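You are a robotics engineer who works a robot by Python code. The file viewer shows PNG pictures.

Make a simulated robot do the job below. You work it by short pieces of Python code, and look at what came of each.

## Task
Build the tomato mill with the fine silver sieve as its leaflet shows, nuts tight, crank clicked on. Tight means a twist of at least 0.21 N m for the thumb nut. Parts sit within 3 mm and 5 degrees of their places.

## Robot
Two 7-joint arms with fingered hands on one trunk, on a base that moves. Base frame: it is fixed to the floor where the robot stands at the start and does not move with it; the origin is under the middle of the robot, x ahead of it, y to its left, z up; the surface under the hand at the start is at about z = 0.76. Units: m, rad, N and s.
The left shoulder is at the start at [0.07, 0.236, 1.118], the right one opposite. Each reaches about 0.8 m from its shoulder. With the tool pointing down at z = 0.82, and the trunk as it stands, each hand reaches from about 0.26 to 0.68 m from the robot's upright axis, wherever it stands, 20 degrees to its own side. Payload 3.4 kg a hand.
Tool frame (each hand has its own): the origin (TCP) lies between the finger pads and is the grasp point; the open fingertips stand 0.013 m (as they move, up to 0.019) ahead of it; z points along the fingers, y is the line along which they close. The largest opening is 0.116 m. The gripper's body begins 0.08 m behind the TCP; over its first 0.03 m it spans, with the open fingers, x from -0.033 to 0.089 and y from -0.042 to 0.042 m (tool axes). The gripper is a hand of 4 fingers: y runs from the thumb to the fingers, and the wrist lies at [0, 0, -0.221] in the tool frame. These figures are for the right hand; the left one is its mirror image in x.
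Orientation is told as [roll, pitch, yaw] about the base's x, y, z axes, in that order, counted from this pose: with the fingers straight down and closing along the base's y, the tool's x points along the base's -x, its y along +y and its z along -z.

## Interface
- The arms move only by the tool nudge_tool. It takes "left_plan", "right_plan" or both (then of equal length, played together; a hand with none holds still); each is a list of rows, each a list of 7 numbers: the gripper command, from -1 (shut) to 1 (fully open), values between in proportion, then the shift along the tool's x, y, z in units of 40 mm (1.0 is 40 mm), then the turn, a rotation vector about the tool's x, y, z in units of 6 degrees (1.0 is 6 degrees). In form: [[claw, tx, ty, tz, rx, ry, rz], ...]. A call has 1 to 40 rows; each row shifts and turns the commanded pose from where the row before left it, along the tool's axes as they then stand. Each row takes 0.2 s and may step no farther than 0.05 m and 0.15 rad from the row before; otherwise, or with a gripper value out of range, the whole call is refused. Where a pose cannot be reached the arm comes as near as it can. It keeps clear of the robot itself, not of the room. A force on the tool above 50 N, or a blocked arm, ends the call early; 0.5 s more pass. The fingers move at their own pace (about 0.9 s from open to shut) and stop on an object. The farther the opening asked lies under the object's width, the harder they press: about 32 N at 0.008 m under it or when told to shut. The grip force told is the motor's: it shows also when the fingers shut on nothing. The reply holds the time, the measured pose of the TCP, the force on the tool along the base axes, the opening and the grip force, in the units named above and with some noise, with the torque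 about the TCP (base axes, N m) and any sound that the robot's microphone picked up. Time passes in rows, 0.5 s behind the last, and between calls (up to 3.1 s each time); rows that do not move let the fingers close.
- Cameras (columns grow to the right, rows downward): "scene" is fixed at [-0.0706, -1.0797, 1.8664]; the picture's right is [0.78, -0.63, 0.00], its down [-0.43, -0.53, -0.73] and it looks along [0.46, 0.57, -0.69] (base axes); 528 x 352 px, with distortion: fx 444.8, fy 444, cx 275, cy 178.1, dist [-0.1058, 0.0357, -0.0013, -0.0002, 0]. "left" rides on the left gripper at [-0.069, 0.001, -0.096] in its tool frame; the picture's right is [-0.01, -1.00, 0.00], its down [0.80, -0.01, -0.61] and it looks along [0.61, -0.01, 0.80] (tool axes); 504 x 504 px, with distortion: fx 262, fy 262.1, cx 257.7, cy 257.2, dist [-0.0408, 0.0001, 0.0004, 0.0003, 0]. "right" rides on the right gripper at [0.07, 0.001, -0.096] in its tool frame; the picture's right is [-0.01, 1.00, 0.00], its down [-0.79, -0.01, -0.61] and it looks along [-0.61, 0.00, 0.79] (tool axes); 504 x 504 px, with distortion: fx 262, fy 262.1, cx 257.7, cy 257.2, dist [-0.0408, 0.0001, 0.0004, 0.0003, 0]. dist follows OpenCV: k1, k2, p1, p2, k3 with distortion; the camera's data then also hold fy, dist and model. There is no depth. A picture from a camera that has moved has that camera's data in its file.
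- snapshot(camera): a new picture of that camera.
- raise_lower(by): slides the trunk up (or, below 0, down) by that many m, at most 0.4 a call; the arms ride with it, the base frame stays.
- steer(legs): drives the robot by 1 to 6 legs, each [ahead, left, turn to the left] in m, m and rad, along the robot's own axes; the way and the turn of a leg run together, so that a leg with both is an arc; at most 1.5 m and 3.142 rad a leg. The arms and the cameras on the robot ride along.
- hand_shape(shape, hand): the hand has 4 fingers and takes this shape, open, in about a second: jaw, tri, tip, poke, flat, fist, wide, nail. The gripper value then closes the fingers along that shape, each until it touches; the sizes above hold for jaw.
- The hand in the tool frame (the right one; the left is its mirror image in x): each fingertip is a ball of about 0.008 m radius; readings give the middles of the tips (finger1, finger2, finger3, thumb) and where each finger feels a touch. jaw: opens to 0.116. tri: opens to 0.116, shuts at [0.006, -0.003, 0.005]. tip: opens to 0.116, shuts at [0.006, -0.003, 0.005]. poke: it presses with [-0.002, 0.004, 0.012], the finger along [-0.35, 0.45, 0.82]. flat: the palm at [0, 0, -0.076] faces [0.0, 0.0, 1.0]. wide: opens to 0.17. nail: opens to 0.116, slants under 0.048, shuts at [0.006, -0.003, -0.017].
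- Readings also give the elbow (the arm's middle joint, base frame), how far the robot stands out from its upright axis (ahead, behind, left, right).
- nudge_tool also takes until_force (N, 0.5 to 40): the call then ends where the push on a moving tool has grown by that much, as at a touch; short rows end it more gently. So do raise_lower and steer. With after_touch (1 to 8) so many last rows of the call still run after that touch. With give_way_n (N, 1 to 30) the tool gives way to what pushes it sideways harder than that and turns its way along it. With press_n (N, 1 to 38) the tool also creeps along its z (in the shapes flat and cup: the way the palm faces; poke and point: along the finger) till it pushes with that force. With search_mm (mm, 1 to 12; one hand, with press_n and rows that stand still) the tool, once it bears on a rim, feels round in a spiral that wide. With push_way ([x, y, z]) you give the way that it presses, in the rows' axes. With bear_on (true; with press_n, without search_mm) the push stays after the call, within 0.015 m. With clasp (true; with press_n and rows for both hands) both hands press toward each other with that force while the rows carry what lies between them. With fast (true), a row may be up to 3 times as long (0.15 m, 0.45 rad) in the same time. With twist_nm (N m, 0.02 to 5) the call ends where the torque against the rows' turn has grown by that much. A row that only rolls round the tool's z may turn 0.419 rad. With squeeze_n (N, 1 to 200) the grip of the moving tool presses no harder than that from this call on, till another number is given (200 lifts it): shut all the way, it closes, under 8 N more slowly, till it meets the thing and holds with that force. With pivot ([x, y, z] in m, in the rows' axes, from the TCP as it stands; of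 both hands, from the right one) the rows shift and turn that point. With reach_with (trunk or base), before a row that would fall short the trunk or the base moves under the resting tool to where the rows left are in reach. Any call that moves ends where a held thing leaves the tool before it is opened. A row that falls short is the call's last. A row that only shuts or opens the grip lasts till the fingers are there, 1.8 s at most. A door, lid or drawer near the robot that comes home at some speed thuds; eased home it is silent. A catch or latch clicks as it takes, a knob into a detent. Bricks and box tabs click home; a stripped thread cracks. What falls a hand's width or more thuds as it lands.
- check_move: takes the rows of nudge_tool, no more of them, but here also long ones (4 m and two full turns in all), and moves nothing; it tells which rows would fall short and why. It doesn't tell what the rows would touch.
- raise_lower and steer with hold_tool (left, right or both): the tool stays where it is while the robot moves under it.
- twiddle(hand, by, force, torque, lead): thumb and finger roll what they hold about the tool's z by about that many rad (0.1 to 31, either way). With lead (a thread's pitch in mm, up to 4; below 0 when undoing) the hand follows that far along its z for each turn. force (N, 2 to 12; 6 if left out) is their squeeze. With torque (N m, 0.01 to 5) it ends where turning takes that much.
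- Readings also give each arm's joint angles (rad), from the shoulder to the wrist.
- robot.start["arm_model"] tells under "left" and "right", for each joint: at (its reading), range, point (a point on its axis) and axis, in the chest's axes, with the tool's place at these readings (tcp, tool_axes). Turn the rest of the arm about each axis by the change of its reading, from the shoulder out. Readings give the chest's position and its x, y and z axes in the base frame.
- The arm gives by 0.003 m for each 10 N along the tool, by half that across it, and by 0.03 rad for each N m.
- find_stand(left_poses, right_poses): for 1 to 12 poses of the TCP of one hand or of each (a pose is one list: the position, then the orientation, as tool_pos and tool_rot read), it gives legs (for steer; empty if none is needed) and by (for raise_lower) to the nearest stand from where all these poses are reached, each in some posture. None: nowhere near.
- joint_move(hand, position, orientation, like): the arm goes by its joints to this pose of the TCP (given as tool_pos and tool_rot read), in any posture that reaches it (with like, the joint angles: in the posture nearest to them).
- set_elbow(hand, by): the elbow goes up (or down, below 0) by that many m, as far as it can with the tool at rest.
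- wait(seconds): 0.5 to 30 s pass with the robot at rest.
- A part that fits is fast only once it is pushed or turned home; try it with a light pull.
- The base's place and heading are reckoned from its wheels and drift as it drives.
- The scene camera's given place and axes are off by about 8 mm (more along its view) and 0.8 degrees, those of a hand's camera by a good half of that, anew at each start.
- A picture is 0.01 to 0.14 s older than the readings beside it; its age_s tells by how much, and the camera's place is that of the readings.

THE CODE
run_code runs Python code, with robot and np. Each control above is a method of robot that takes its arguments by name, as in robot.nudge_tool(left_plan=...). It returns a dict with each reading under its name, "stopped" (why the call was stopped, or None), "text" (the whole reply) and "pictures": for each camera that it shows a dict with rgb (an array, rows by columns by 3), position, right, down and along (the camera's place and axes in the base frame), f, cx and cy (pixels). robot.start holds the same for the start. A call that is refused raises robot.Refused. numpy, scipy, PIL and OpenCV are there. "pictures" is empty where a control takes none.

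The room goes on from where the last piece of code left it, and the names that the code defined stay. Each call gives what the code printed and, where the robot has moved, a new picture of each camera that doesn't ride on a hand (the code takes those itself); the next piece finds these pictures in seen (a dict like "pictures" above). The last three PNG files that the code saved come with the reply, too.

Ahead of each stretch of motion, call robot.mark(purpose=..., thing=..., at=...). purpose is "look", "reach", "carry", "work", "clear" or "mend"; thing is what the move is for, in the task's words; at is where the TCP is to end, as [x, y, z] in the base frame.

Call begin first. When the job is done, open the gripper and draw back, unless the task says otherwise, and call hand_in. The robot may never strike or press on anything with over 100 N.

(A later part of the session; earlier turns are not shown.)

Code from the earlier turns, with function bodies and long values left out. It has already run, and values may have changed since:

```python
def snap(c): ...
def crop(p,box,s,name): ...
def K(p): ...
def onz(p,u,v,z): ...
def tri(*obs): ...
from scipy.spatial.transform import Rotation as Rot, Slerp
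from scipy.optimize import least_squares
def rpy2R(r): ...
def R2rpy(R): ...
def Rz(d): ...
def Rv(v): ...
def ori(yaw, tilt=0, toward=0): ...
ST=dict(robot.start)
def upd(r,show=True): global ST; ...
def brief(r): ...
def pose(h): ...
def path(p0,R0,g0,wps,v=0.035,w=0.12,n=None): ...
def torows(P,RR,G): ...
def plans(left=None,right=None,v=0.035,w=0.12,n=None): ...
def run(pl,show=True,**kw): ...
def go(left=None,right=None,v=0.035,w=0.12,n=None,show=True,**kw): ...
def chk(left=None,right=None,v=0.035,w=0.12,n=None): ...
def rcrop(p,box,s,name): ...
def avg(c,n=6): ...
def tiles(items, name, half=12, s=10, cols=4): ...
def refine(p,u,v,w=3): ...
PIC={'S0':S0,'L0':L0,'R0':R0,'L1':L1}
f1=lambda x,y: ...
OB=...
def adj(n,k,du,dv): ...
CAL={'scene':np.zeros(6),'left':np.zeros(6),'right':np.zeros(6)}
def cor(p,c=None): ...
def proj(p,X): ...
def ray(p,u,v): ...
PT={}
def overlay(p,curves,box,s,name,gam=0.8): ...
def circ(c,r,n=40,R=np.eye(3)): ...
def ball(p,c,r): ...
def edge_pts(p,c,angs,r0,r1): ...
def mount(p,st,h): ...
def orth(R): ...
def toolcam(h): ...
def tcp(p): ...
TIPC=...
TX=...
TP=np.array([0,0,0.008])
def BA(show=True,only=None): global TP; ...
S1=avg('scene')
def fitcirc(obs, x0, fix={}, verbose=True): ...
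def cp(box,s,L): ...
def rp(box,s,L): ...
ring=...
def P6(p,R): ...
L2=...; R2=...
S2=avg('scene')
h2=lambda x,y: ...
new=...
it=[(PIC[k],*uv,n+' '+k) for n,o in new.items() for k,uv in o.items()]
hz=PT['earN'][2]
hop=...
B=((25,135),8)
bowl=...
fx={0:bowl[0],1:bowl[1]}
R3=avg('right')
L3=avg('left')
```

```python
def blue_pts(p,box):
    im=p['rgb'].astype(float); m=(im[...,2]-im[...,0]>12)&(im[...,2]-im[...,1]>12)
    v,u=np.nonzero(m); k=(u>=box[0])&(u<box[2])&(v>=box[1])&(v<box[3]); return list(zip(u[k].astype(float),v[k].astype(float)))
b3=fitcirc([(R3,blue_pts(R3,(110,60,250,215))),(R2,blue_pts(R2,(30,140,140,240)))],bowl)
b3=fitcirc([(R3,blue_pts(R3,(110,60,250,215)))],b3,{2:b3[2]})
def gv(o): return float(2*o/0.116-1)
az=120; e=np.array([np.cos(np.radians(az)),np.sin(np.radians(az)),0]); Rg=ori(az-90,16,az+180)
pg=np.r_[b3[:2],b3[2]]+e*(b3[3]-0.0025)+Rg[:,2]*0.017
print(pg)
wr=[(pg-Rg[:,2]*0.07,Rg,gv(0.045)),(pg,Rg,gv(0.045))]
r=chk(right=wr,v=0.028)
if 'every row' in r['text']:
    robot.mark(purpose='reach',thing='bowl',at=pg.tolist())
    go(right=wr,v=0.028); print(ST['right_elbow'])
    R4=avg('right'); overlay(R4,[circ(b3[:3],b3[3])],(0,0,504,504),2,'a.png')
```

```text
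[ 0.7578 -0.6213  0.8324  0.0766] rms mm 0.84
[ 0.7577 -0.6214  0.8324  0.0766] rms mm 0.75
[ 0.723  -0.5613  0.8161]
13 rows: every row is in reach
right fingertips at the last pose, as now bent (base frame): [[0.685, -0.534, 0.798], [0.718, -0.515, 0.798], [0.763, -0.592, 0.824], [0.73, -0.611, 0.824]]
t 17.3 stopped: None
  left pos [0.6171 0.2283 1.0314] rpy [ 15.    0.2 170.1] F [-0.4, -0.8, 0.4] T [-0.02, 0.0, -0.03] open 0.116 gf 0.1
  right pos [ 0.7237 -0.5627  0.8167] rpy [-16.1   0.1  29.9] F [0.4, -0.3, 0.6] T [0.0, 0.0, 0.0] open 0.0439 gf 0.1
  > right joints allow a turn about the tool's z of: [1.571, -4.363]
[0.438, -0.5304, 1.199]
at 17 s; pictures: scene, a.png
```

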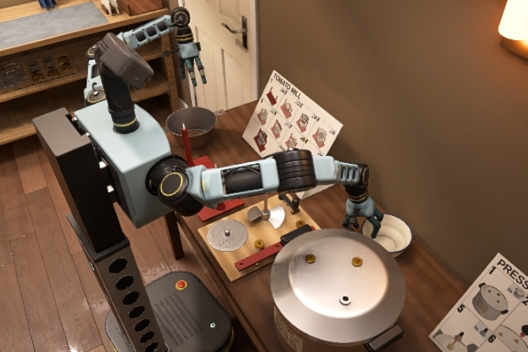

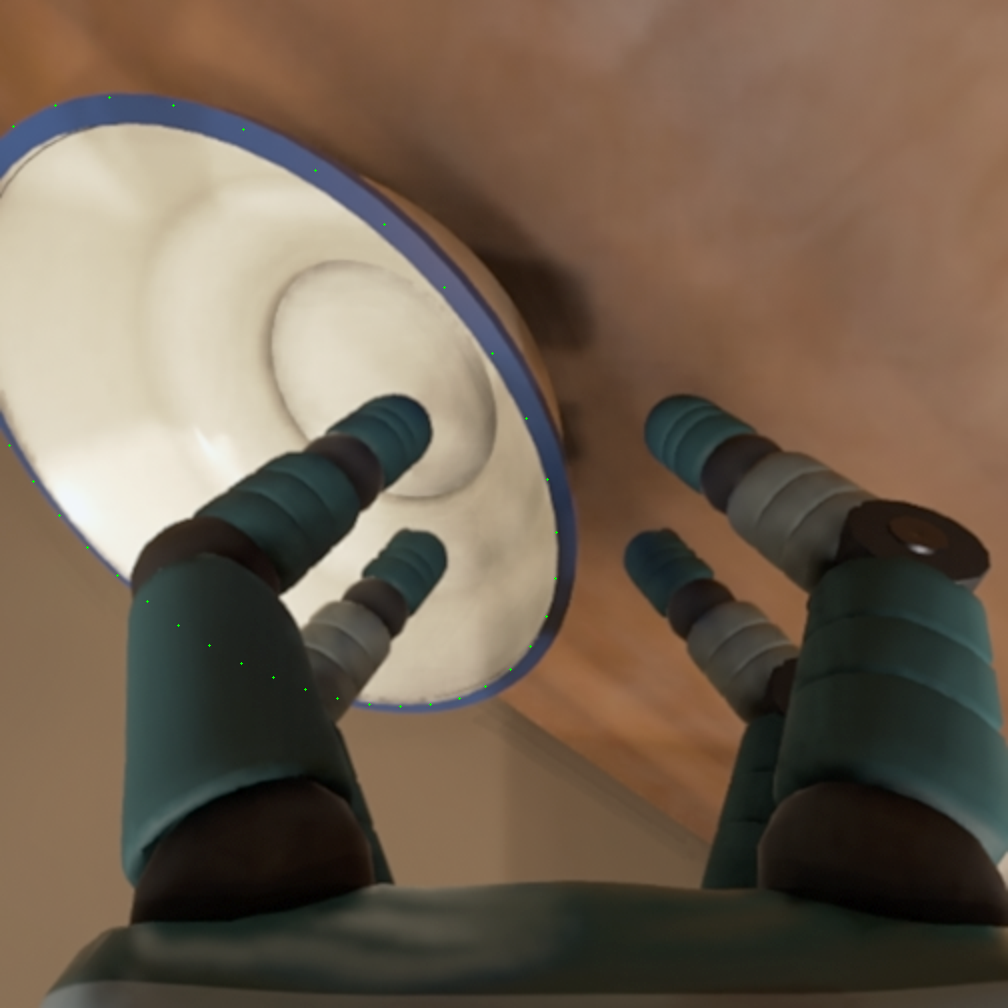

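```python
def grip(h,g,n=1,**kw): return run({h+'_plan':[[g,0,0,0,0,0,0]]*n},**kw)
def touches(h): return [l for l in ST['text'].split('\n') if l.startswith(h) and ('touch' in l or 'fingertips' in l)]
grip('right',-1); print(touches('right'))
p,R=pose('right')
robot.mark(purpose='carry',thing='bowl',at=(p+[0,0.01,0.05]).tolist())
go(right=[(p+[0,0.01,0.05],R)],v=0.02); print(touches('right'))
R5=avg('right'); overlay(R5,[circ(b3[:3]+[0,0.01,0.05],b3[3])],(0,0,504,504),2,'a.png')
crop(avg('scene'),(330,180,440,280),8,'b.png')
```

```text
t 19.4 stopped: None
  left pos [0.6173 0.2282 1.0313] rpy [ 15.    0.2 170.1] F [0.1, 0.1, 1.0] T [-0.02, 0.02, -0.01] open 0.116 gf 0.2
  right pos [ 0.7245 -0.5623  0.8144] rpy [-16.1   0.1  29.9] F [0.1, -0.6, 0.4] T [-0.02, 0.0, 0.08] open 0.0 gf 22.2
  > right joints allow a turn about the tool's z of: [1.571, -4.363]
['right_fingertips: [[0.0186, 0.0078, 0.0034], [-0.0186, 0.009, 0.0036], [-0.0191, -0.0049, 0.0036], [0.0179, -0.0047, 0.0042]]', 'right_touch: [[0.0175, 0.0027, 0.0043], [-0.0165, 0.0048, 0.0039], [-0.0211, -0.0013, 0.0033], [0.0195, -0.0006, 0.0038]]']
t 20.8 stopped: None
  left pos [0.6173 0.2281 1.0313] rpy [ 15.    0.2 170.1] F [1.0, -0.4, -0.3] T [-0.05, -0.01, 0.02] open 0.116 gf 0.0
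  right pos [ 0.724  -0.552   0.8645] rpy [-15.8   0.   30. ] F [-0.2, -0.1, -1.8] T [0.12, 0.09, 0.0] open 0.0 gf 31.8
  > right joints allow a turn about the tool's z of: [1.571, -4.363]
['right_fingertips: [[0.019, 0.0073, 0.0038], [-0.0198, 0.0083, 0.0042], [-0.0191, -0.0049, 0.0036], [0.0179, -0.0047, 0.0042]]', 'right_touch: [[0.0173, 0.0032, 0.0049], [-0.0174, 0.0032, 0.0041], [-0.0199, -0.0005, 0.0031], [0.0204, -0.0011, 0.0041]]']
at 21 s; pictures: scene, a.png, b.png
```

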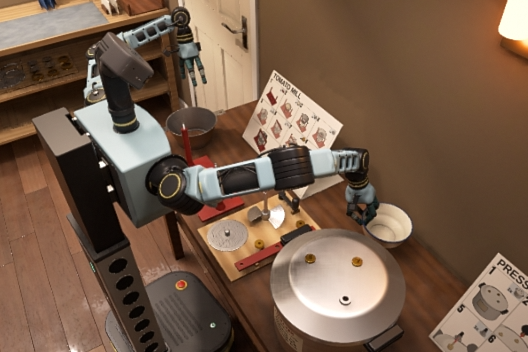

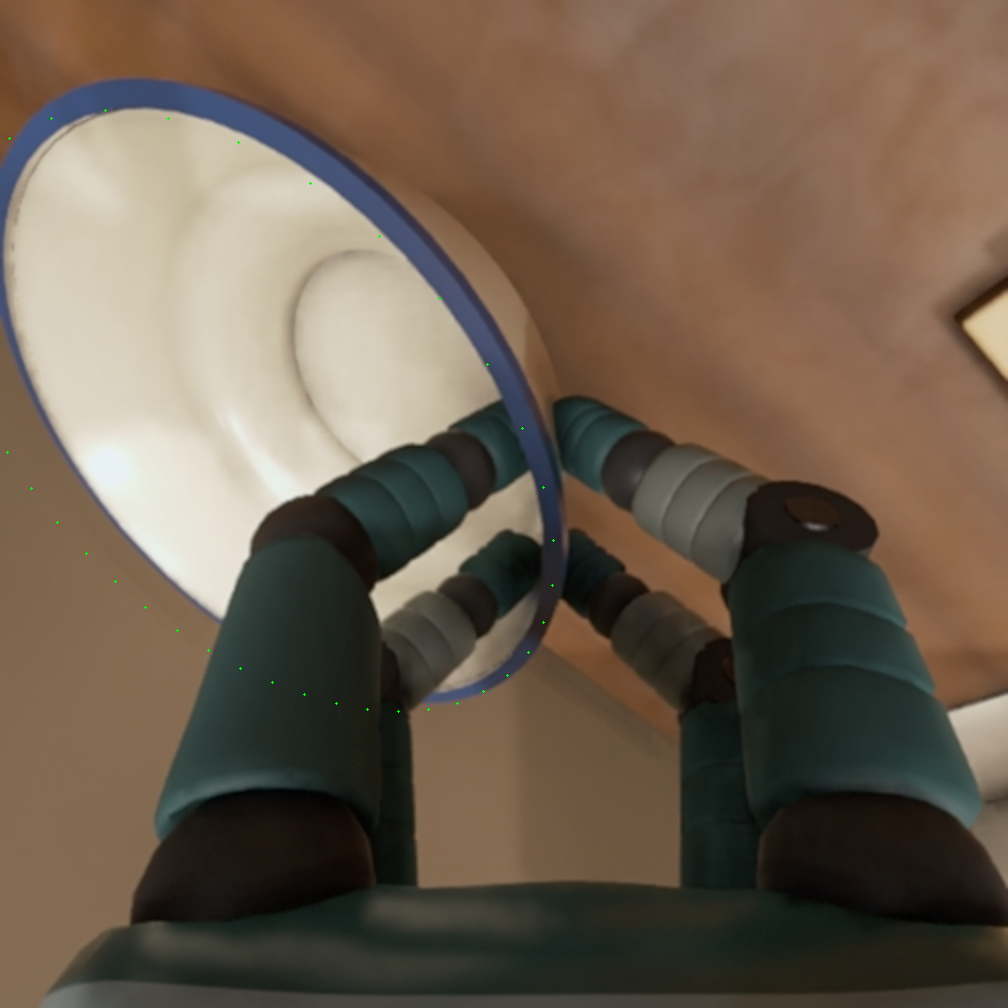

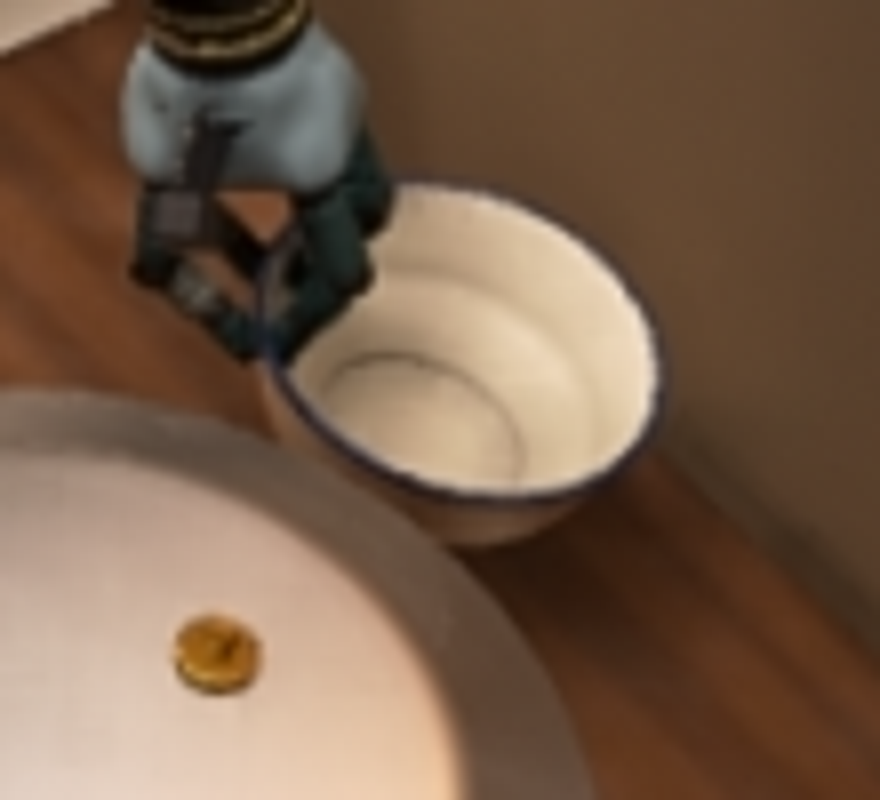

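```python
def fit3(obs,c0,r,n0=(0,0)):
    RY=[ray(cor(p),u,v) for p,L in obs for u,v in L]
    O=np.array([a for a,b in RY]);D=np.array([b for a,b in RY])
    def res(x):
        n=np.array([x[3],x[4],1.]);n/=np.linalg.norm(n)
        X=O+D*(((x[:3]-O)@n)/(D@n))[:,None]
        return np.linalg.norm(X-x[:3],axis=1)-r
    s=least_squares(res,np.r_[c0,n0],loss='soft_l1',f_scale=0.001,x_scale=[.01,.01,.01,.1,.1]); n=np.r_[s.x[3:],1]; n/=np.linalg.norm(n)
    print('c',s.x[:3],'n',n,'tilt',np.degrees(np.arccos(n[2])).round(1),'rms',(1e3*np.std(res(s.x))).round(2)); return s.x[:3],n
def rimmid(p,box,c):
    P=np.array(blue_pts(p,box)); a=np.arctan2(P[:,1]-c[1],P[:,0]-c[0]); k=np.round(a/0.08).astype(int)
    return [tuple(P[k==i].mean(0)) for i in np.unique(k) if (k==i).sum()>8]
c4,n4=fit3([(R4,rimmid(R4,(3,30,300,360),(150,200)))],b3[:3],b3[3])
c5,n5=fit3([(R5,rimmid(R5,(3,30,300,360),(150,200)))],b3[:3]+[0,.01,.04],b3[3],(.1,-.15))
t,R=tcp(R5); print(R.T@(c5-t),R.T@n5); t,R=tcp(R4); print(R.T@(c4-t),R.T@n4)
print(tcp(R5)[0]-pose('right')[0])
```

```text
c [ 0.7581 -0.619   0.8316] n [-0.007  0.005  1.   ] tilt 0.5 rms 0.16
c [ 0.7556 -0.6124  0.876 ] n [ 0.0331 -0.0791  0.9963] tilt 4.9 rms 0.2
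[ 0.0014 -0.0691  0.009 ] [ 0.0098 -0.3537 -0.9353]
[-0.0009 -0.0683  0.0041] [ 0.004  -0.2689 -0.9632]
[-0.0015  0.0001  0.0014]
at 21 s; pictures: none, as the robot has not moved
```

```python
wr=[([0.69,-0.49,0.98],ori(35,20,-55)),([0.56,-0.27,1.06],ori(60,21,-30))]
r=chk(right=wr,v=0.03)
if 'every row' in r['text']:
    robot.mark(purpose='carry',thing='bowl',at=[0.45,-0.15,1.06])
    go(right=wr,v=0.03,show=False); print(ST['stopped'],ST['right_elbow'],ST['right_contact_force'])
    if ST['stopped'] is None:
        upd(robot.steer(legs=[[-0.11,0.12,0.0]])); print(ST['robot x, y, heading'],ST['right_elbow'])
    R6=avg('right');L6=avg('left');S6=avg('scene')
    known=[[PT[k]] for k in PT]+[circ(ring[:3],ring[3])]
    overlay(R6,known,(0,0,504,504),2,'a.png');overlay(L6,known,(0,0,504,504),2,'b.png')
```

```text
18 rows: every row is in reach
right fingertips at the last pose, as now bent (base frame): [[0.545, -0.283, 1.054], [0.563, -0.25, 1.053], [0.574, -0.256, 1.058], [0.555, -0.288, 1.058]]
None [0.3662, -0.5088, 1.3103] [0.1, -1.2, -1.1]
t 26.8 stopped: None
  left pos [0.5055 0.3495 1.031 ] rpy [ 15.1   0.3 170.2] F [-0.3, -0.1, 1.5] T [-0.04, 0.03, 0.01] open 0.116 gf 0.0
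  right pos [ 0.4475 -0.1477  1.0615] rpy [-21.2   0.1  60.2] F [-0.3, 0.9, -0.9] T [0.03, 0.07, -0.01] open 0.0 gf 32.2
[0.0628, 0.0016, 0.001] [0.2614, -0.3907, 1.3058]
at 27 s; pictures: scene, a.png, b.png
```

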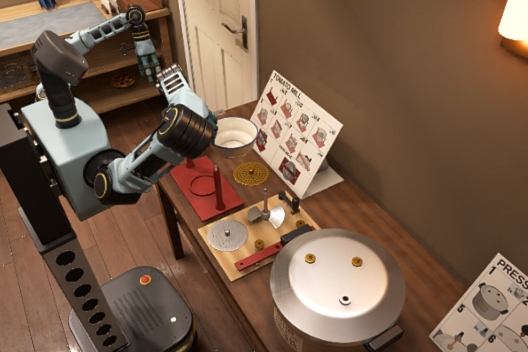

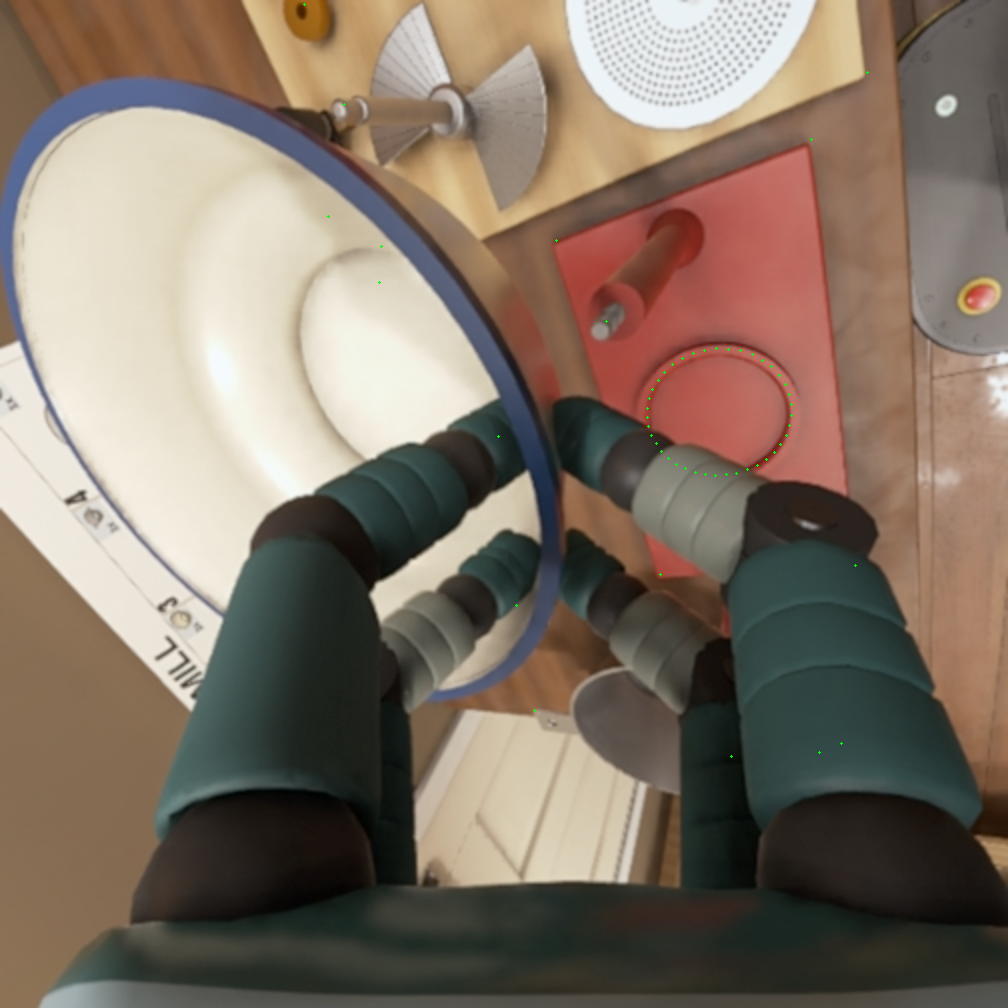

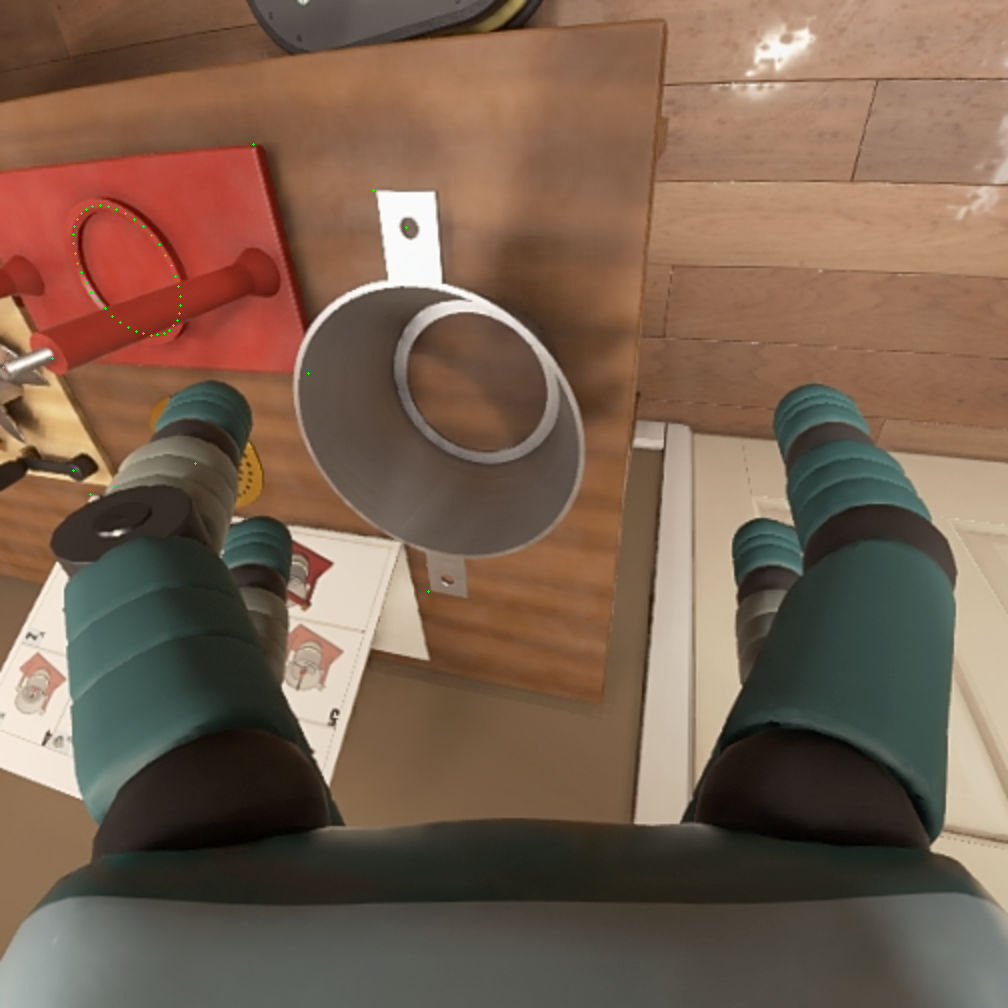

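```python
PIC.update(R6=R6,L6=L6)
new={'studR':{'R6':h2(601,332)},'baseNR':{'R6':h2(808,146)},'baseFR':{'R6':h2(556,245)},'boardNL':{'R6':h2(864,75)},'nut2':{'R6':h2(302,9)},'shaft':{'R6':h2(338,110)},'baseFL':{'R6':h2(660,578)},
'earN':{'L6':h2(409,227)},'earNc':{'L6':h2(376,190)},'earF':{'L6':h2(447,580)},'earFc':{'L6':h2(431,591)},'baseNL':{'L6':h2(254,148)},'studL':{'L6':h2(5,373)},'leafBL':{'L6':h2(403,543)},'boardFL':{'L6':h2(112,487)},'hub':{'L6':h2(78,469)}}
for n,o in new.items(): OB.setdefault(n,{}).update(o)
tiles([(PIC[k],*uv,n+' '+k) for n,o in new.items() for k,uv in o.items()],'a.png',cols=4,half=10,s=12)
crop(R6,(150,25,290,115),8,'b.png')
```

```text
at 27 s; pictures: a.png, b.png
```

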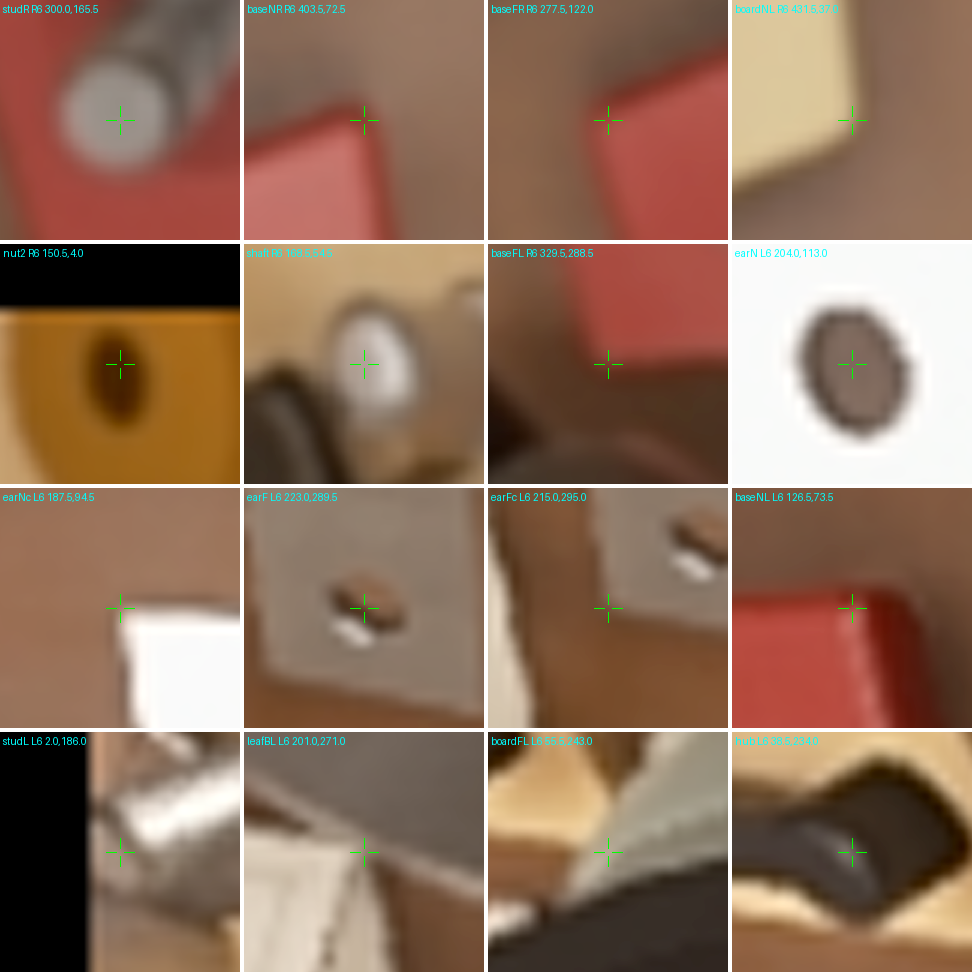

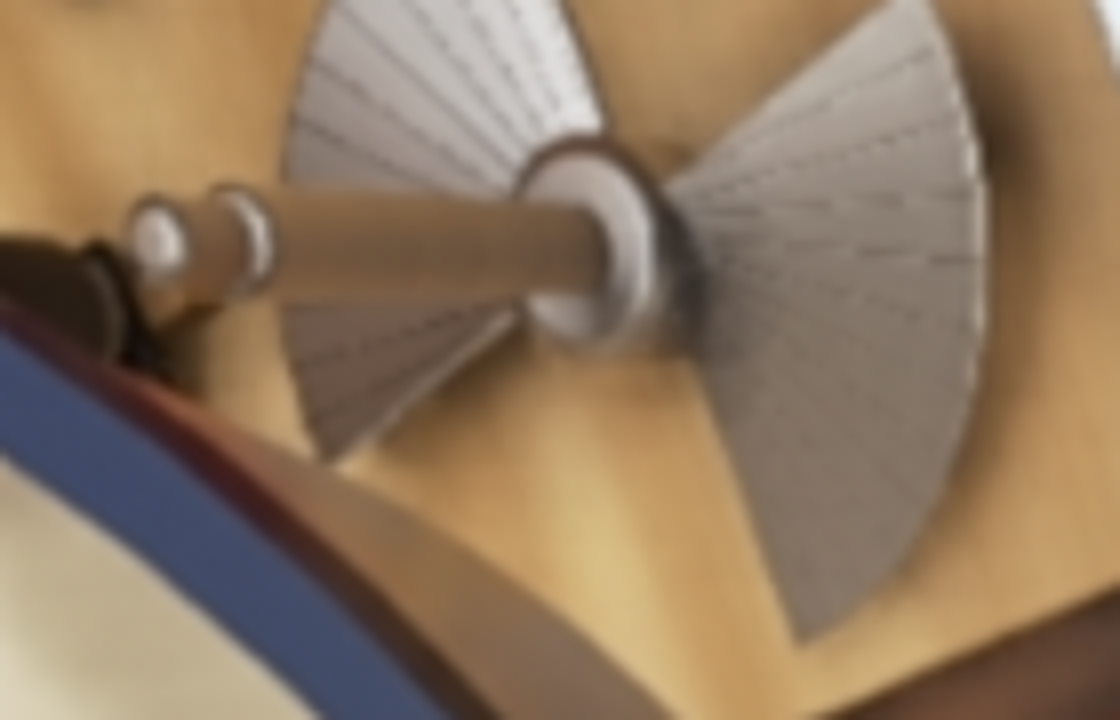

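```python
adj('studR','R6',-.3,-.2);adj('baseNR','R6',0,-.3);adj('baseFR','R6',-1,-.3);adj('boardNL','R6',.5,1.2);adj('nut2','R6',-.4,1);adj('shaft','R6',.5,-.2);adj('baseFL','R6',-1.2,.5)
adj('earN','L6',.2,.6);adj('earNc','L6',-.2,0);adj('earF','L6',.3,.3);adj('earFc','L6',0,.2);adj('baseNL','L6',0,0);adj('studL','L6',.3,-1.2);adj('leafBL','L6',-.3,-.3)
del OB['boardFL']['L6'];del OB['hub']['L6']
OLD=['L0','L1','L2','R0','R2']; PN={}; DR=np.zeros(3)
def full(p,c,dr=None,pn=None):
    q=cor(p,c+(pn if pn is not None else 0))
    if dr is not None:
        R=Rv([0,0,dr[2]]); c0=np.array([.47,-.04,0]); q['position']=R@(q['position']-c0)+c0+[dr[0],dr[1],0]
        for k in ('right','down','along'): q[k]=R@q[k]
    return q
def FP(k):
    p=PIC[k]; return full(p,CAL[p['cam']],DR if k in OLD else None,PN.get(k))
def BA(show=True):
    global TP,DR
    names=[n for n in OB if len(OB[n])>1]; cams=list(CAL); hk=[k for k in PIC if PIC[k]['cam']!='scene' and any(k in OB[n] for n in names)]
    N=18+3*len(names)
    x0=np.r_[np.concatenate([CAL[c] for c in cams]),np.concatenate([tri(*[(FP(k),*uv) for k,uv in OB[n].items()])[0] for n in names]),np.zeros(6*len(hk)),DR,TP]
    def res(x):
        C={c:x[6*i:6*i+6] for i,c in enumerate(cams)}; pn={k:x[N+6*i:N+6*i+6] for i,k in enumerate(hk)}; dr=x[-6:-3]
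        X=x[18:N].reshape(-1,3); r=[]
        for k,p in PIC.items():
            I=[i for i,n in enumerate(names) if k in OB[n]]
            if I: r+=list(((proj(full(p,C[p['cam']],dr if k in OLD else None,pn.get(k)),X[I])-np.array([OB[names[i]][k] for i in I]))/0.35).ravel())
        for c in cams:
            s=1.3 if c=='scene' else .55
            r+=list(C[c][:3]/(0.006*s))+list(C[c][3:]/(0.01*s))
        for k in hk: r+=list(pn[k][:3]/PNS[0])+list(pn[k][3:]/PNS[1])
        r+=list(dr/[.005,.005,.01])
        dy,dz,rad=x[-3:]
        for k,h in (('L0','left'),('R0','right')):
            q=cor(toolcam(h),C[h]); R=np.stack([q['right'],q['down'],q['along']],1)
            for (a,b),E in zip(TIPC[k],TX[k]):
                d=np.c_[E,np.ones(len(E))]@R.T; d/=np.linalg.norm(d,axis=1)[:,None]
                c=np.array([a,b+np.sign(b)*dy,0.005+dz])-q['position']
                r+=list((np.linalg.norm(np.cross(d,c),axis=1)-rad)/0.0008)
        r+=[dy/0.001,dz/0.002,(rad-0.008)/0.001]
        return np.array(r)
    s=least_squares(res,x0,x_scale=0.01,loss='soft_l1',f_scale=2); TP=s.x[-3:]; DR=s.x[-6:-3]
    sd=np.sqrt(np.diag(np.linalg.inv(s.jac.T@s.jac))); print('tips',TP,'drift',DR,'cost',s.cost)
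    for i,c in enumerate(cams): CAL[c]=s.x[6*i:6*i+6]; print(c,CAL[c],'+-',sd[6*i:6*i+6])
    for i,k in enumerate(hk): PN[k]=s.x[N+6*i:N+6*i+6]
    print({k:(1e3*v).round(1).tolist() for k,v in PN.items()})
    for i,n in enumerate(names):
        PT[n]=s.x[18+3*i:21+3*i]
        if show: print(n,PT[n],{k:(proj(FP(k),PT[n])[0]-uv).round(1).tolist() for k,uv in OB[n].items()})
PNS=(0.0004,0.0008)
BA()
ring6=fitcirc([(R6,[h2(*x) for x in [(646,415),(668,368),(718,350),(768,368),(791,415),(778,453),(752,471)]])],[.466,-.04,.776,.05],{2:.776})
c6,n6=fit3([(R6,rimmid(R6,(3,30,300,360),(150,200)))],[.5,-.18,1.08],b3[3])
t,R=tcp(R6); print(R.T@(c6-t),R.T@n6,t-pose('right')[0])
overlay(R6,[circ(ring6[:3],ring6[3]),circ(ring6[:3]-[0,0,.005],ring6[3]),circ(ring6[:3],ring6[3]+.005)],(305,160,415,250),9,'a.png')
```

```text
tips [ 0.0002 -0.0004  0.0079] drift [0.0011 0.0013 0.0029] cost 40.56464617911615
scene [ 0.0058 -0.0024 -0.0025  0.0088  0.0083 -0.0026] +- [0.0041 0.0041 0.0033 0.0027 0.0026 0.0025]
left [ 0.0011  0.0008 -0.0034 -0.0007  0.0019  0.0031] +- [0.0003 0.0007 0.0008 0.0012 0.0014 0.0011]
right [-0.0056 -0.0025 -0.0009 -0.0007 -0.0002 -0.0086] +- [0.0003 0.0008 0.0009 0.0017 0.0016 0.0016]
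{'L0': [0.3, 0.6, -0.0, -0.4, 0.1, 0.3], 'R0': [0.2, -0.1, -0.2, 0.2, 0.6, 0.2], 'L1': [0.1, -0.1, -0.1, 0.1, 0.1, 0.1], 'L2': [0.1, 0.2, 0.0, -0.1, 0.2, -0.7], 'R2': [-0.4, 0.3, 0.1, -0.3, -0.5, 0.1], 'R6': [0.2, -0.3, 0.5, 0.1, 0.1, -0.5], 'L6': [-0.0, -0.0, 0.0, 0.1, -0.1, 0.5]}
leafBL [0.7458 0.1194 0.7646] {'S0': [0.1, 0.0], 'L1': [0.0, 0.1], 'L6': [-0.0, -0.1]}
leafBR [ 0.695 -0.3    0.764] {'S0': [-0.1, -0.1], 'L1': [0.0, 0.1], 'R0': [0.0, -0.0], 'R2': [-0.0, -0.2]}
gold [ 0.645  -0.0806  0.7763] {'S0': [0.3, -0.2], 'L1': [-0.0, -0.1]}
boardFL [ 0.6793 -0.2371  0.7691] {'S0': [-0.2, 0.0], 'L1': [0.0, -0.1], 'R2': [-0.2, 0.1]}
boardNL [ 0.3381 -0.1952  0.7687] {'S0': [-0.4, 0.1], 'R0': [0.3, -0.2], 'L0': [0.2, -0.1], 'R6': [-0.3, -0.1]}
boardNR [ 0.31   -0.4292  0.7699] {'S0': [-0.2, 0.0], 'R0': [-0.1, 0.1], 'L0': [-0.1, 0.0]}
knob [ 0.4017 -0.2776  0.7898] {'S0': [0.0, -0.6], 'R0': [-0.3, -0.2], 'L0': [-0.2, 0.3], 'R2': [-0.1, 0.2]}
nut1 [ 0.4539 -0.3769  0.7849] {'S0': [-0.0, -0.2], 'R0': [-0.1, -0.3], 'L0': [0.0, 0.0], 'R2': [-0.0, 0.1]}
nut2 [ 0.6079 -0.3958  0.7858] {'S0': [0.1, 0.2], 'R0': [0.1, 0.4], 'R2': [0.1, -0.2], 'R6': [0.0, 0.0]}
shaft [ 0.5446 -0.2941  0.9021] {'S0': [0.4, 0.1], 'R0': [-0.2, 0.0], 'L0': [0.2, 0.2], 'R2': [-0.1, 0.3], 'R6': [0.5, 0.1]}
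bh1 [ 0.3621 -0.4107  0.79  ] {'S0': [0.4, 0.1], 'R0': [0.3, -0.1], 'L0': [0.1, 0.0]}
bh2 [ 0.486  -0.4264  0.7916] {'S0': [0.0, 0.1], 'R0': [-0.0, 0.1], 'R2': [0.1, -0.0]}
baseNR [ 0.3702 -0.1781  0.7726] {'S0': [0.2, 0.5], 'R0': [0.4, 0.5], 'L0': [-0.3, -0.1], 'R2': [0.1, -0.2], 'L2': [0.1, -0.1], 'R6': [-0.1, -0.3]}
baseFR [ 0.5261 -0.1969  0.7733] {'S0': [0.2, -0.2], 'R0': [-0.2, -0.2], 'L0': [-0.1, 0.1], 'S2': [-0.3, 0.0], 'R6': [-0.2, 0.1]}
hub [ 0.6467 -0.2554  0.7872] {'S0': [-0.2, 0.1], 'L1': [0.0, -0.0], 'R2': [-0.1, 0.0]}
bh3 [ 0.6106 -0.442   0.7905] {'R2': [-0.0, -0.0], 'R0': [0.0, -0.0]}
boardFR [ 0.6477 -0.4705  0.774 ] {'R2': [-0.1, -0.1], 'R0': [0.2, -0.0]}
leafTR [ 0.8466 -0.3191  1.0249] {'S0': [-0.0, 0.2], 'L2': [0.0, 0.1]}
baseNL [0.407  0.1187 0.7728] {'L2': [-0.5, 0.0], 'L0': [-0.1, -0.8], 'L6': [0.2, -0.4]}
baseFL [0.5617 0.096  0.7797] {'L0': [-0.1, 0.0], 'S2': [-0.0, -0.4], 'R6': [0.0, -0.2]}
earN [0.4636 0.2526 0.8501] {'L2': [0.2, -0.1], 'L0': [-0.1, -0.0], 'S1': [-0.0, 0.5], 'L6': [-0.2, 0.1]}
earNc [0.4443 0.2395 0.8499] {'L2': [-0.0, -0.0], 'L0': [0.1, 0.4], 'L6': [0.1, 0.3]}
studL [0.4813 0.0861 0.9669] {'L2': [0.1, 0.4], 'L0': [0.1, 0.2], 'L6': [0.0, -0.1]}
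studR [ 0.4513 -0.1635  0.969 ] {'L0': [0.2, -0.2], 'S2': [-0.1, -0.3], 'R6': [0.2, 0.0]}
earF [0.7109 0.2122 0.8512] {'L2': [0.1, -0.0], 'L6': [-0.1, 0.0]}
earFc [0.7243 0.194  0.8515] {'L2': [0.0, -0.1], 'L1': [0.0, -0.0], 'L6': [-0.0, 0.1]}
[ 0.4672 -0.0383  0.776   0.0511] rms mm 0.68
c [ 0.5071 -0.1831  1.0778] n [ 0.0115 -0.012   0.9999] tilt 1.0 rms 0.15
[ 0.0016 -0.069   0.0103] [ 0.0047 -0.3783 -0.9257] [ 0.0014 -0.0001  0.0008]
at 27 s; pictures: a.png
```

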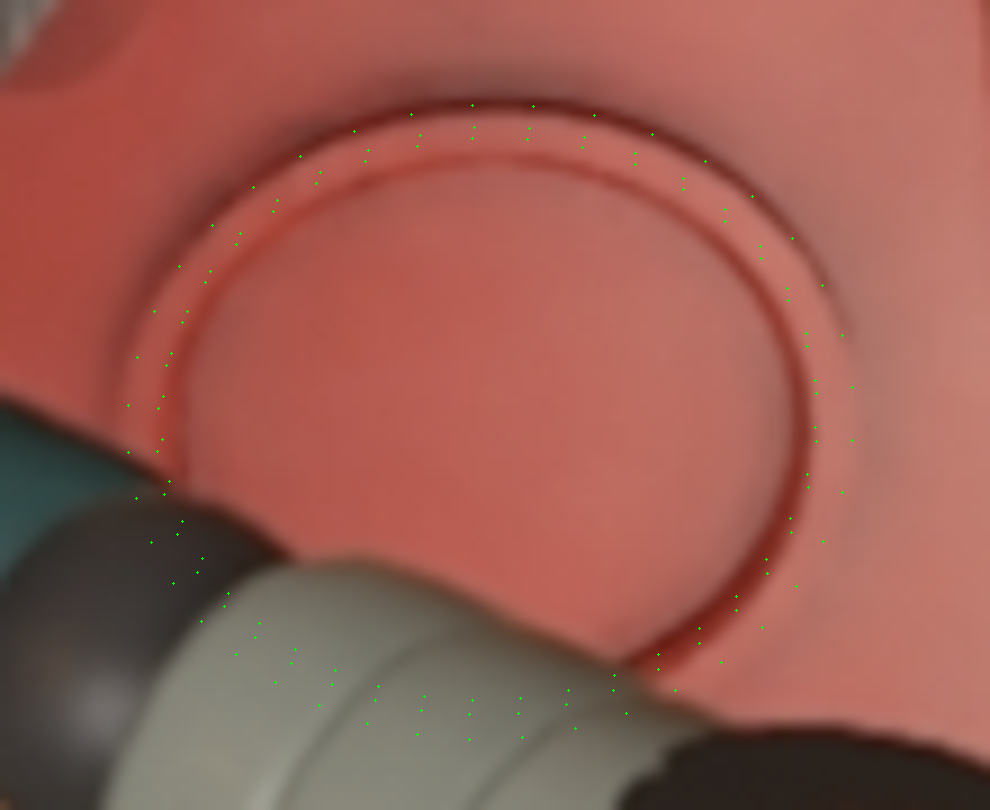

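```python
MC=np.array([0.4665,-0.0385,0.773])
cb=R.T@(c6-t)
Rb=ori(78,22.2,-12)
def bowlat(z,xy=MC[:2]): return np.r_[xy,z]-Rb@cb
wr=[(bowlat(1.05,MC[:2]+[0.003,-0.02]),ori(75,22,-15)),(bowlat(0.98),Rb),(bowlat(0.865),Rb)]
HC=(PT['earN']+PT['earF'])/2; d=PT['earF']-PT['earN']; hyaw=np.degrees(np.arctan2(d[1],d[0])); print(HC,hyaw)
az=hyaw+90; e=np.array([np.cos(np.radians(az)),np.sin(np.radians(az)),0]); Rh=ori(hyaw,18.5,az+180)
ph=HC+e*(0.0985-0.002)+Rh[:,2]*0.018; print(ph)
wl=[([0.57,0.36,1.0],ori(80,17,-100),0.3),(ph-Rh[:,2]*0.075,Rh,gv(0.045))]
r=chk(left=wl,right=wr,w=0.135)
if 'every row' in r['text']:
    robot.mark(purpose='carry',thing='bowl',at=bowlat(0.865).tolist())
    go(left=wl,right=wr,w=0.135); print(ST['right_elbow'],ST['left_elbow'])
    R7=avg('right');L7=avg('left')
    known=[[PT[k]] for k in PT]+[circ(MC+[0,0,.005],.0495),circ(MC+[0,0,.005],.0565),circ(HC,0.0996)]
    overlay(R7,known,(0,0,504,504),2,'a.png');overlay(L7,known,(0,0,504,504),2,'b.png')
    c7,n7=fit3([(R7,rimmid(R7,(3,30,300,360),(150,200)))],[.466,-.04,.865],b3[3]); print(tcp(R7)[0]-pose('right')[0])
```

```text
[0.5872 0.2324 0.8506] -9.289833286766394
[0.6019 0.322  0.8335]
29 rows: right hand would fall short: row 7, 8, 9, 10, 11, 12, 13, 14, 15, 17, 20, 23, 25, 27 (row 7: joint 2 at its end (1 is at the shoulder); short by 0.014 m and 0.035 rad; another posture of the arm reaches the last pose; with reach_with the robot looks for a place from which the rows are in reach)
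left fingertips at the last pose, as now bent (base frame): [[0.636, 0.402, 0.879], [0.598, 0.408, 0.879], [0.578, 0.284, 0.921], [0.616, 0.278, 0.92]]
right fingertips at the last pose, as now bent (base frame): [[0.393, -0.042, 0.841], [0.4, -0.005, 0.841], [0.412, -0.007, 0.846], [0.404, -0.044, 0.846]]
at 27 s; pictures: scene
```

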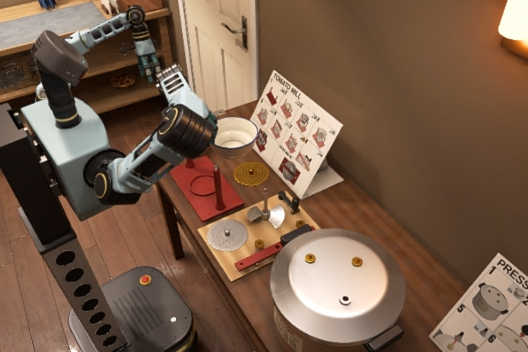

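```python
AM=robot.start['arm_model']
def fk(h,q,st=None):
    st=st or ST; m=AM[h]; T=np.eye(4); pts=[]
    for i in range(7):
        a=np.array(m['axis'][i]);a/=np.linalg.norm(a);p=np.array(m['point'][i]); pts.append(T[:3,:3]@p+T[:3,3])
        R=Rv(a*(q[i]-m['at'][i])); A=np.eye(4);A[:3,:3]=R;A[:3,3]=p-R@p; T=T@A
    C=np.array(st['chest axes']).T; c=np.array(st['chest position'])
    return C@(T[:3,:3]@np.array(m['tcp'])+T[:3,3])+c, C@T[:3,:3]@np.array(m['tool_axes']).T, np.array(pts)@C.T+c
def ik(h,p,R,q0,dch=(0,0,0)):
    lo,hi=np.array(AM[h]['range']).T
    def res(q):
        a,b,_=fk(h,q); return np.r_[(a+dch-p)*100,Rot.from_matrix(orth(b)@R.T).as_rotvec()*30,(q-q0)*0.05]
    s=least_squares(res,np.clip(q0,lo+1e-3,hi-1e-3),bounds=(lo,hi)); return s.x,np.linalg.norm(res(s.x)[:3])/100,fk(h,s.x)[2][3]+dch
q=np.array(ST['right_joint angles']); print(q,fk('right',q)[0],pose('right')[0],ST['chest position'])
for w_ in wr:
    q,e_,el=ik('right',w_[0],w_[1],q); print(w_[0],q,e_,el)
def variants():
    for name,w_ in {
     'lower':[(bowlat(1.05,MC[:2]+[0.015,-0.06]),ori(70,22,-20)),(bowlat(0.96),Rb),(bowlat(0.865),Rb)]}.items():
        print(name);chk(right=w_,n=29)
variants()
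```

```text
[-0.536  2.466  1.087  2.196 -1.164  1.45   1.822] [ 0.4455 -0.1463  1.0624] [ 0.4475 -0.1477  1.0615] [0.0616, -0.0003, 1.1187]
[ 0.4035 -0.0428  1.0334] [-1.0154  2.5656  1.5708  2.2904 -1.3798  1.5871  1.9596] 0.021019086412212607 [ 0.3384 -0.3582  1.2493]
[ 0.4005 -0.0228  0.9634] [-1.1519  2.5656  1.4603  2.3831 -1.6022  1.4756  2.0049] 0.03455673807639377 [ 0.3552 -0.3584  1.2168]
[ 0.4005 -0.0228  0.8484] [-1.1519  2.5656  1.0731  2.4427 -1.9115  1.1881  2.1119] 0.0573891900521006 [ 0.3579 -0.3612  1.2065]
lower
29 rows: right hand would fall short: row 9, 10, 11, 12, 13, 14, 15, 16, 17, 23, 26, 28 (row 9: joint 2 at its end (1 is at the shoulder); short by 0.008 m and 0.017 rad; another posture of the arm reaches the last pose; with reach_with the robot looks for a place from which the rows are in reach)
right fingertips at the last pose, as now bent (base frame): [[0.393, -0.042, 0.841], [0.4, -0.005, 0.841], [0.412, -0.007, 0.846], [0.404, -0.044, 0.846]]
at 27 s; pictures: scene
```

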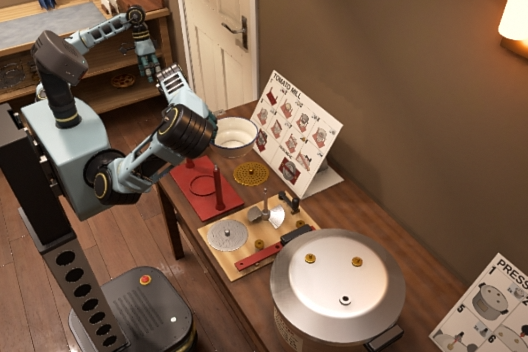

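```python
q0=np.array(ST['right_joint angles'])
for az in (190,205,220,300,310,320,330,345):
    Rb_=ori(az-90,22.2,az+180); q=q0.copy(); out=[]
    for z in (1.06,0.95,0.84):
        p_=np.r_[MC[:2],z]-Rb_@cb; q,e_,el=ik('right',p_,Rb_,q); out.append((round(e_,3),q.round(2).tolist()))
    print(az,p_,out)
# other posture
qB=np.array([2.0,0.6,-1.5,2.0,-1.0,1.5,1.5])
for p_,y in (([0.40,-0.278,0.80],0),([0.40,-0.278,1.0],0),([0.466,-0.0385,0.87],0),([0.466,-0.0385,1.06],0),([0.481,0.086,0.96],0),([0.646,-0.27,0.78],0)):
    print(p_,ik('right',np.array(p_),ori(y+45),qB))
```

```text
190 [ 0.3994 -0.0487  0.8234] [(np.float64(0.0), [-0.64, 2.56, 1.29, 2.32, -1.2, 1.23, 1.47]), (np.float64(0.002), [-1.15, 2.57, 1.33, 2.44, -1.74, 1.34, 1.72]), (np.float64(0.032), [-1.15, 2.57, 0.91, 2.47, -2.12, 1.04, 1.85])]
205 [ 0.4044 -0.0657  0.8234] [(np.float64(0.0), [-0.67, 2.4, 1.28, 2.37, -1.22, 1.2, 1.12]), (np.float64(0.0), [-0.88, 2.48, 1.07, 2.49, -1.67, 1.03, 1.39]), (np.float64(0.008), [-1.15, 2.57, 0.85, 2.45, -2.18, 0.95, 1.62])]
220 [ 0.4135 -0.0808  0.8234] [(np.float64(0.0), [-0.72, 2.26, 1.26, 2.36, -1.2, 1.18, 0.73]), (np.float64(0.0), [-0.93, 2.3, 1.06, 2.49, -1.64, 0.99, 0.94]), (np.float64(0.0), [-1.15, 2.45, 0.81, 2.42, -2.16, 0.83, 1.23])]
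300 [ 0.499  -0.098   0.8234] [(np.float64(0.0), [-1.15, 2.42, 1.42, 1.64, -0.89, 1.52, -1.17]), (np.float64(0.0), [-1.15, 2.43, 1.1, 1.74, -0.9, 1.21, -1.28]), (np.float64(0.009), [-1.15, 2.57, 0.75, 1.75, -0.79, 0.85, -1.46])]
310 [ 0.5088 -0.0915  0.8234] [(np.float64(0.0), [-1.15, 2.51, 1.39, 1.52, -0.85, 1.58, -1.37]), (np.float64(0.0), [-1.15, 2.54, 1.07, 1.62, -0.83, 1.27, -1.49]), (np.float64(0.025), [-1.15, 2.57, 0.78, 1.72, -0.79, 0.91, -1.62])]
320 [ 0.5174 -0.0833  0.8234] [(np.float64(0.009), [-1.15, 2.57, 1.38, 1.46, -0.84, 1.62, -1.55]), (np.float64(0.012), [-1.15, 2.57, 1.07, 1.58, -0.82, 1.31, -1.66]), (np.float64(0.041), [-1.15, 2.57, 0.8, 1.71, -0.8, 0.97, -1.76])]
330 [ 0.5244 -0.0738  0.8234] [(np.float64(0.025), [-1.15, 2.57, 1.38, 1.47, -0.84, 1.64, -1.7]), (np.float64(0.029), [-1.15, 2.57, 1.09, 1.59, -0.83, 1.34, -1.8]), (np.float64(0.056), [-1.15, 2.57, 0.83, 1.71, -0.83, 1.02, -1.89])]
345 [ 0.5316 -0.0576  0.8234] [(np.float64(0.135), [-0.53, 2.57, 0.2, 1.81, 0.05, 1.05, 3.0]), (np.float64(0.117), [-0.75, 2.57, 0.23, 1.87, 0.06, 0.79, 3.0]), (np.float64(0.108), [-1.03, 2.57, 0.3, 1.8, 0.03, 0.6, 3.0])]
[0.4, -0.278, 0.8] (array([ 1.5986,  1.3799, -1.9664,  2.2944, -1.8144,  1.2916,  1.7354]), np.float64(1.5283671219276818e-06), array([ 0.2088, -0.4976,  1.1116]))
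[0.4, -0.278, 1.0] (array([ 1.968 ,  1.3925, -1.6104,  2.2896, -1.2795,  1.7838,  1.7159]), np.float64(1.026021872141129e-06), array([ 0.2018, -0.4981,  1.1491]))
[0.466, -0.0385, 0.87] (array([ 1.7932,  0.4286, -1.8857,  1.8678, -1.4355,  1.3002,  2.177 ]), np.float64(8.148664986111296e-07), array([ 0.3858, -0.3223,  1.1687]))
[0.466, -0.0385, 1.06] (array([ 2.125 ,  0.4272, -1.6891,  1.7164, -1.0557,  1.6132,  2.059 ]), np.float64(4.2235659451849164e-07), array([ 0.3536, -0.3206,  1.2544]))
[0.481, 0.086, 0.96] (array([ 1.9376, -0.0103, -1.7826,  1.3965, -1.1673,  1.4327,  2.1278]), np.float64(1.177303993476498e-06), array([ 0.387 , -0.2024,  1.212 ]))
[0.646, -0.27, 0.78] (array([ 1.5223,  0.5861, -1.9192,  1.0295, -1.4031,  1.2288,  1.2091]), np.float64(2.3653458595521287e-06), array([ 0.3723, -0.3625,  1.0986]))
at 27 s; pictures: none, as the robot has not moved
```

```python
for dch in ([0,0.09,0],[-0.02,0.11,0]):
    dch=np.array(dch); print('shift',dch)
    for z in (1.06,0.95,0.84):
        Rb_=ori(85,22.2,-5); q,e_,el=ik('right',np.r_[MC[:2],z]-Rb_@cb,Rb_,q0,dch); print(' bowl',round(e_,3),q.round(2))
    for p_,y in (([0.40,-0.278,0.785],0),([0.466,-0.0385,0.87],0),([0.466,-0.0385,1.06],0),([0.481,0.086,0.96],0),([0.646,-0.27,0.78],0),([0.608,-0.396,0.775],0)):
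        q,e_,el=ik('right',np.array(p_),ori(y+45),q0,dch); print(' ',p_,round(e_,3),q.round(2),el)
    e2=np.array([np.cos(np.radians(173)),np.sin(np.radians(173)),0])
    pp=np.r_[MC[:2],0.93]+e2*0.091; Rp=ori(83,28,-7)
    wl_=[(ph-dch,Rh),(ph-dch+[0,0,0.22],ori(hyaw,28,hyaw-90)),(pp-dch+[0,0,0.14],Rp),(pp-dch,Rp)]
    chk(left=wl_,n=36)
```

```text
shift [0.   0.09 0.  ]
 bowl 0.0 [-0.54  2.36  1.18  2.43 -1.2   1.33  1.59]
 bowl 0.008 [-1.05  2.39  1.22  2.51 -1.7   1.37  1.84]
 bowl 0.002 [-1.15  2.57  0.83  2.5  -2.16  1.16  2.13]
  [0.4, -0.278, 0.785] 0.0 [-0.45  2.02 -0.15  2.17 -1.55  0.83  1.44] [ 0.2052 -0.3926  1.2109]
  [0.466, -0.0385, 0.87] 0.0 [-1.02  2.54  0.88  2.03 -1.29  1.07  1.98] [ 0.3421 -0.2807  1.229 ]
  [0.466, -0.0385, 1.06] 0.0 [-0.71  2.49  1.09  1.88 -0.91  1.49  1.82] [ 0.2915 -0.2884  1.2891]
  [0.481, 0.086, 0.96] 0.048 [-1.15  2.57  1.34  1.96 -1.25  1.33  2.11] [ 0.3563 -0.2689  1.2136]
  [0.646, -0.27, 0.78] 0.031 [-1.15  2.57  0.36  1.24 -0.74  0.84  0.91] [ 0.3557 -0.284   1.1911]
  [0.608, -0.396, 0.775] 0.023 [-1.15  2.56  0.    1.09 -0.3   0.82  0.44] [ 0.3504 -0.2943  1.1868]
36 rows: every row is in reach
left fingertips at the last pose, as now bent (base frame): [[0.324, -0.092, 0.894], [0.319, -0.13, 0.894], [0.435, -0.145, 0.955], [0.439, -0.107, 0.955]]
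shift [-0.02  0.11  0.  ]
 bowl 0.0 [-0.54  2.29  1.12  2.4  -1.25  1.35  1.5 ]
 bowl 0.003 [-0.87  2.33  1.02  2.51 -1.69  1.24  1.74]
 bowl 0.0 [-1.1   2.5   0.76  2.47 -2.16  1.09  2.04]
  [0.4, -0.278, 0.785] 0.0 [-0.48  1.89 -0.06  2.06 -1.56  0.95  1.34] [ 0.1751 -0.3839  1.1828]
  [0.466, -0.0385, 0.87] 0.0 [-1.03  2.5   0.86  1.97 -1.28  1.09  1.89] [ 0.3185 -0.2703  1.2234]
  [0.466, -0.0385, 1.06] 0.0 [-0.73  2.47  1.07  1.82 -0.94  1.51  1.75] [ 0.2728 -0.2744  1.2826]
  [0.481, 0.086, 0.96] 0.04 [-1.15  2.57  1.32  1.89 -1.25  1.35  2.04] [ 0.3365 -0.249   1.213 ]
  [0.646, -0.27, 0.78] 0.044 [-1.15  2.57  0.33  1.18 -0.69  0.83  0.84] [ 0.3354 -0.2647  1.1907]
  [0.608, -0.396, 0.775] 0.039 [-1.15  2.54  0.    1.05 -0.3   0.82  0.42] [ 0.3282 -0.2779  1.1859]
36 rows: left hand would fall short: row 30, 31, 32, 33, 34 (row 30: the arm would meet the other arm; short by 0.004 m and 0.017 rad; another posture of the arm reaches the last pose; with reach_with the robot looks for a place from which the rows are in reach)
left fingertips at the last pose, as now bent (base frame): [[0.344, -0.112, 0.893], [0.339, -0.15, 0.893], [0.455, -0.165, 0.955], [0.459, -0.127, 0.955]]
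at 27 s; pictures: scene
```

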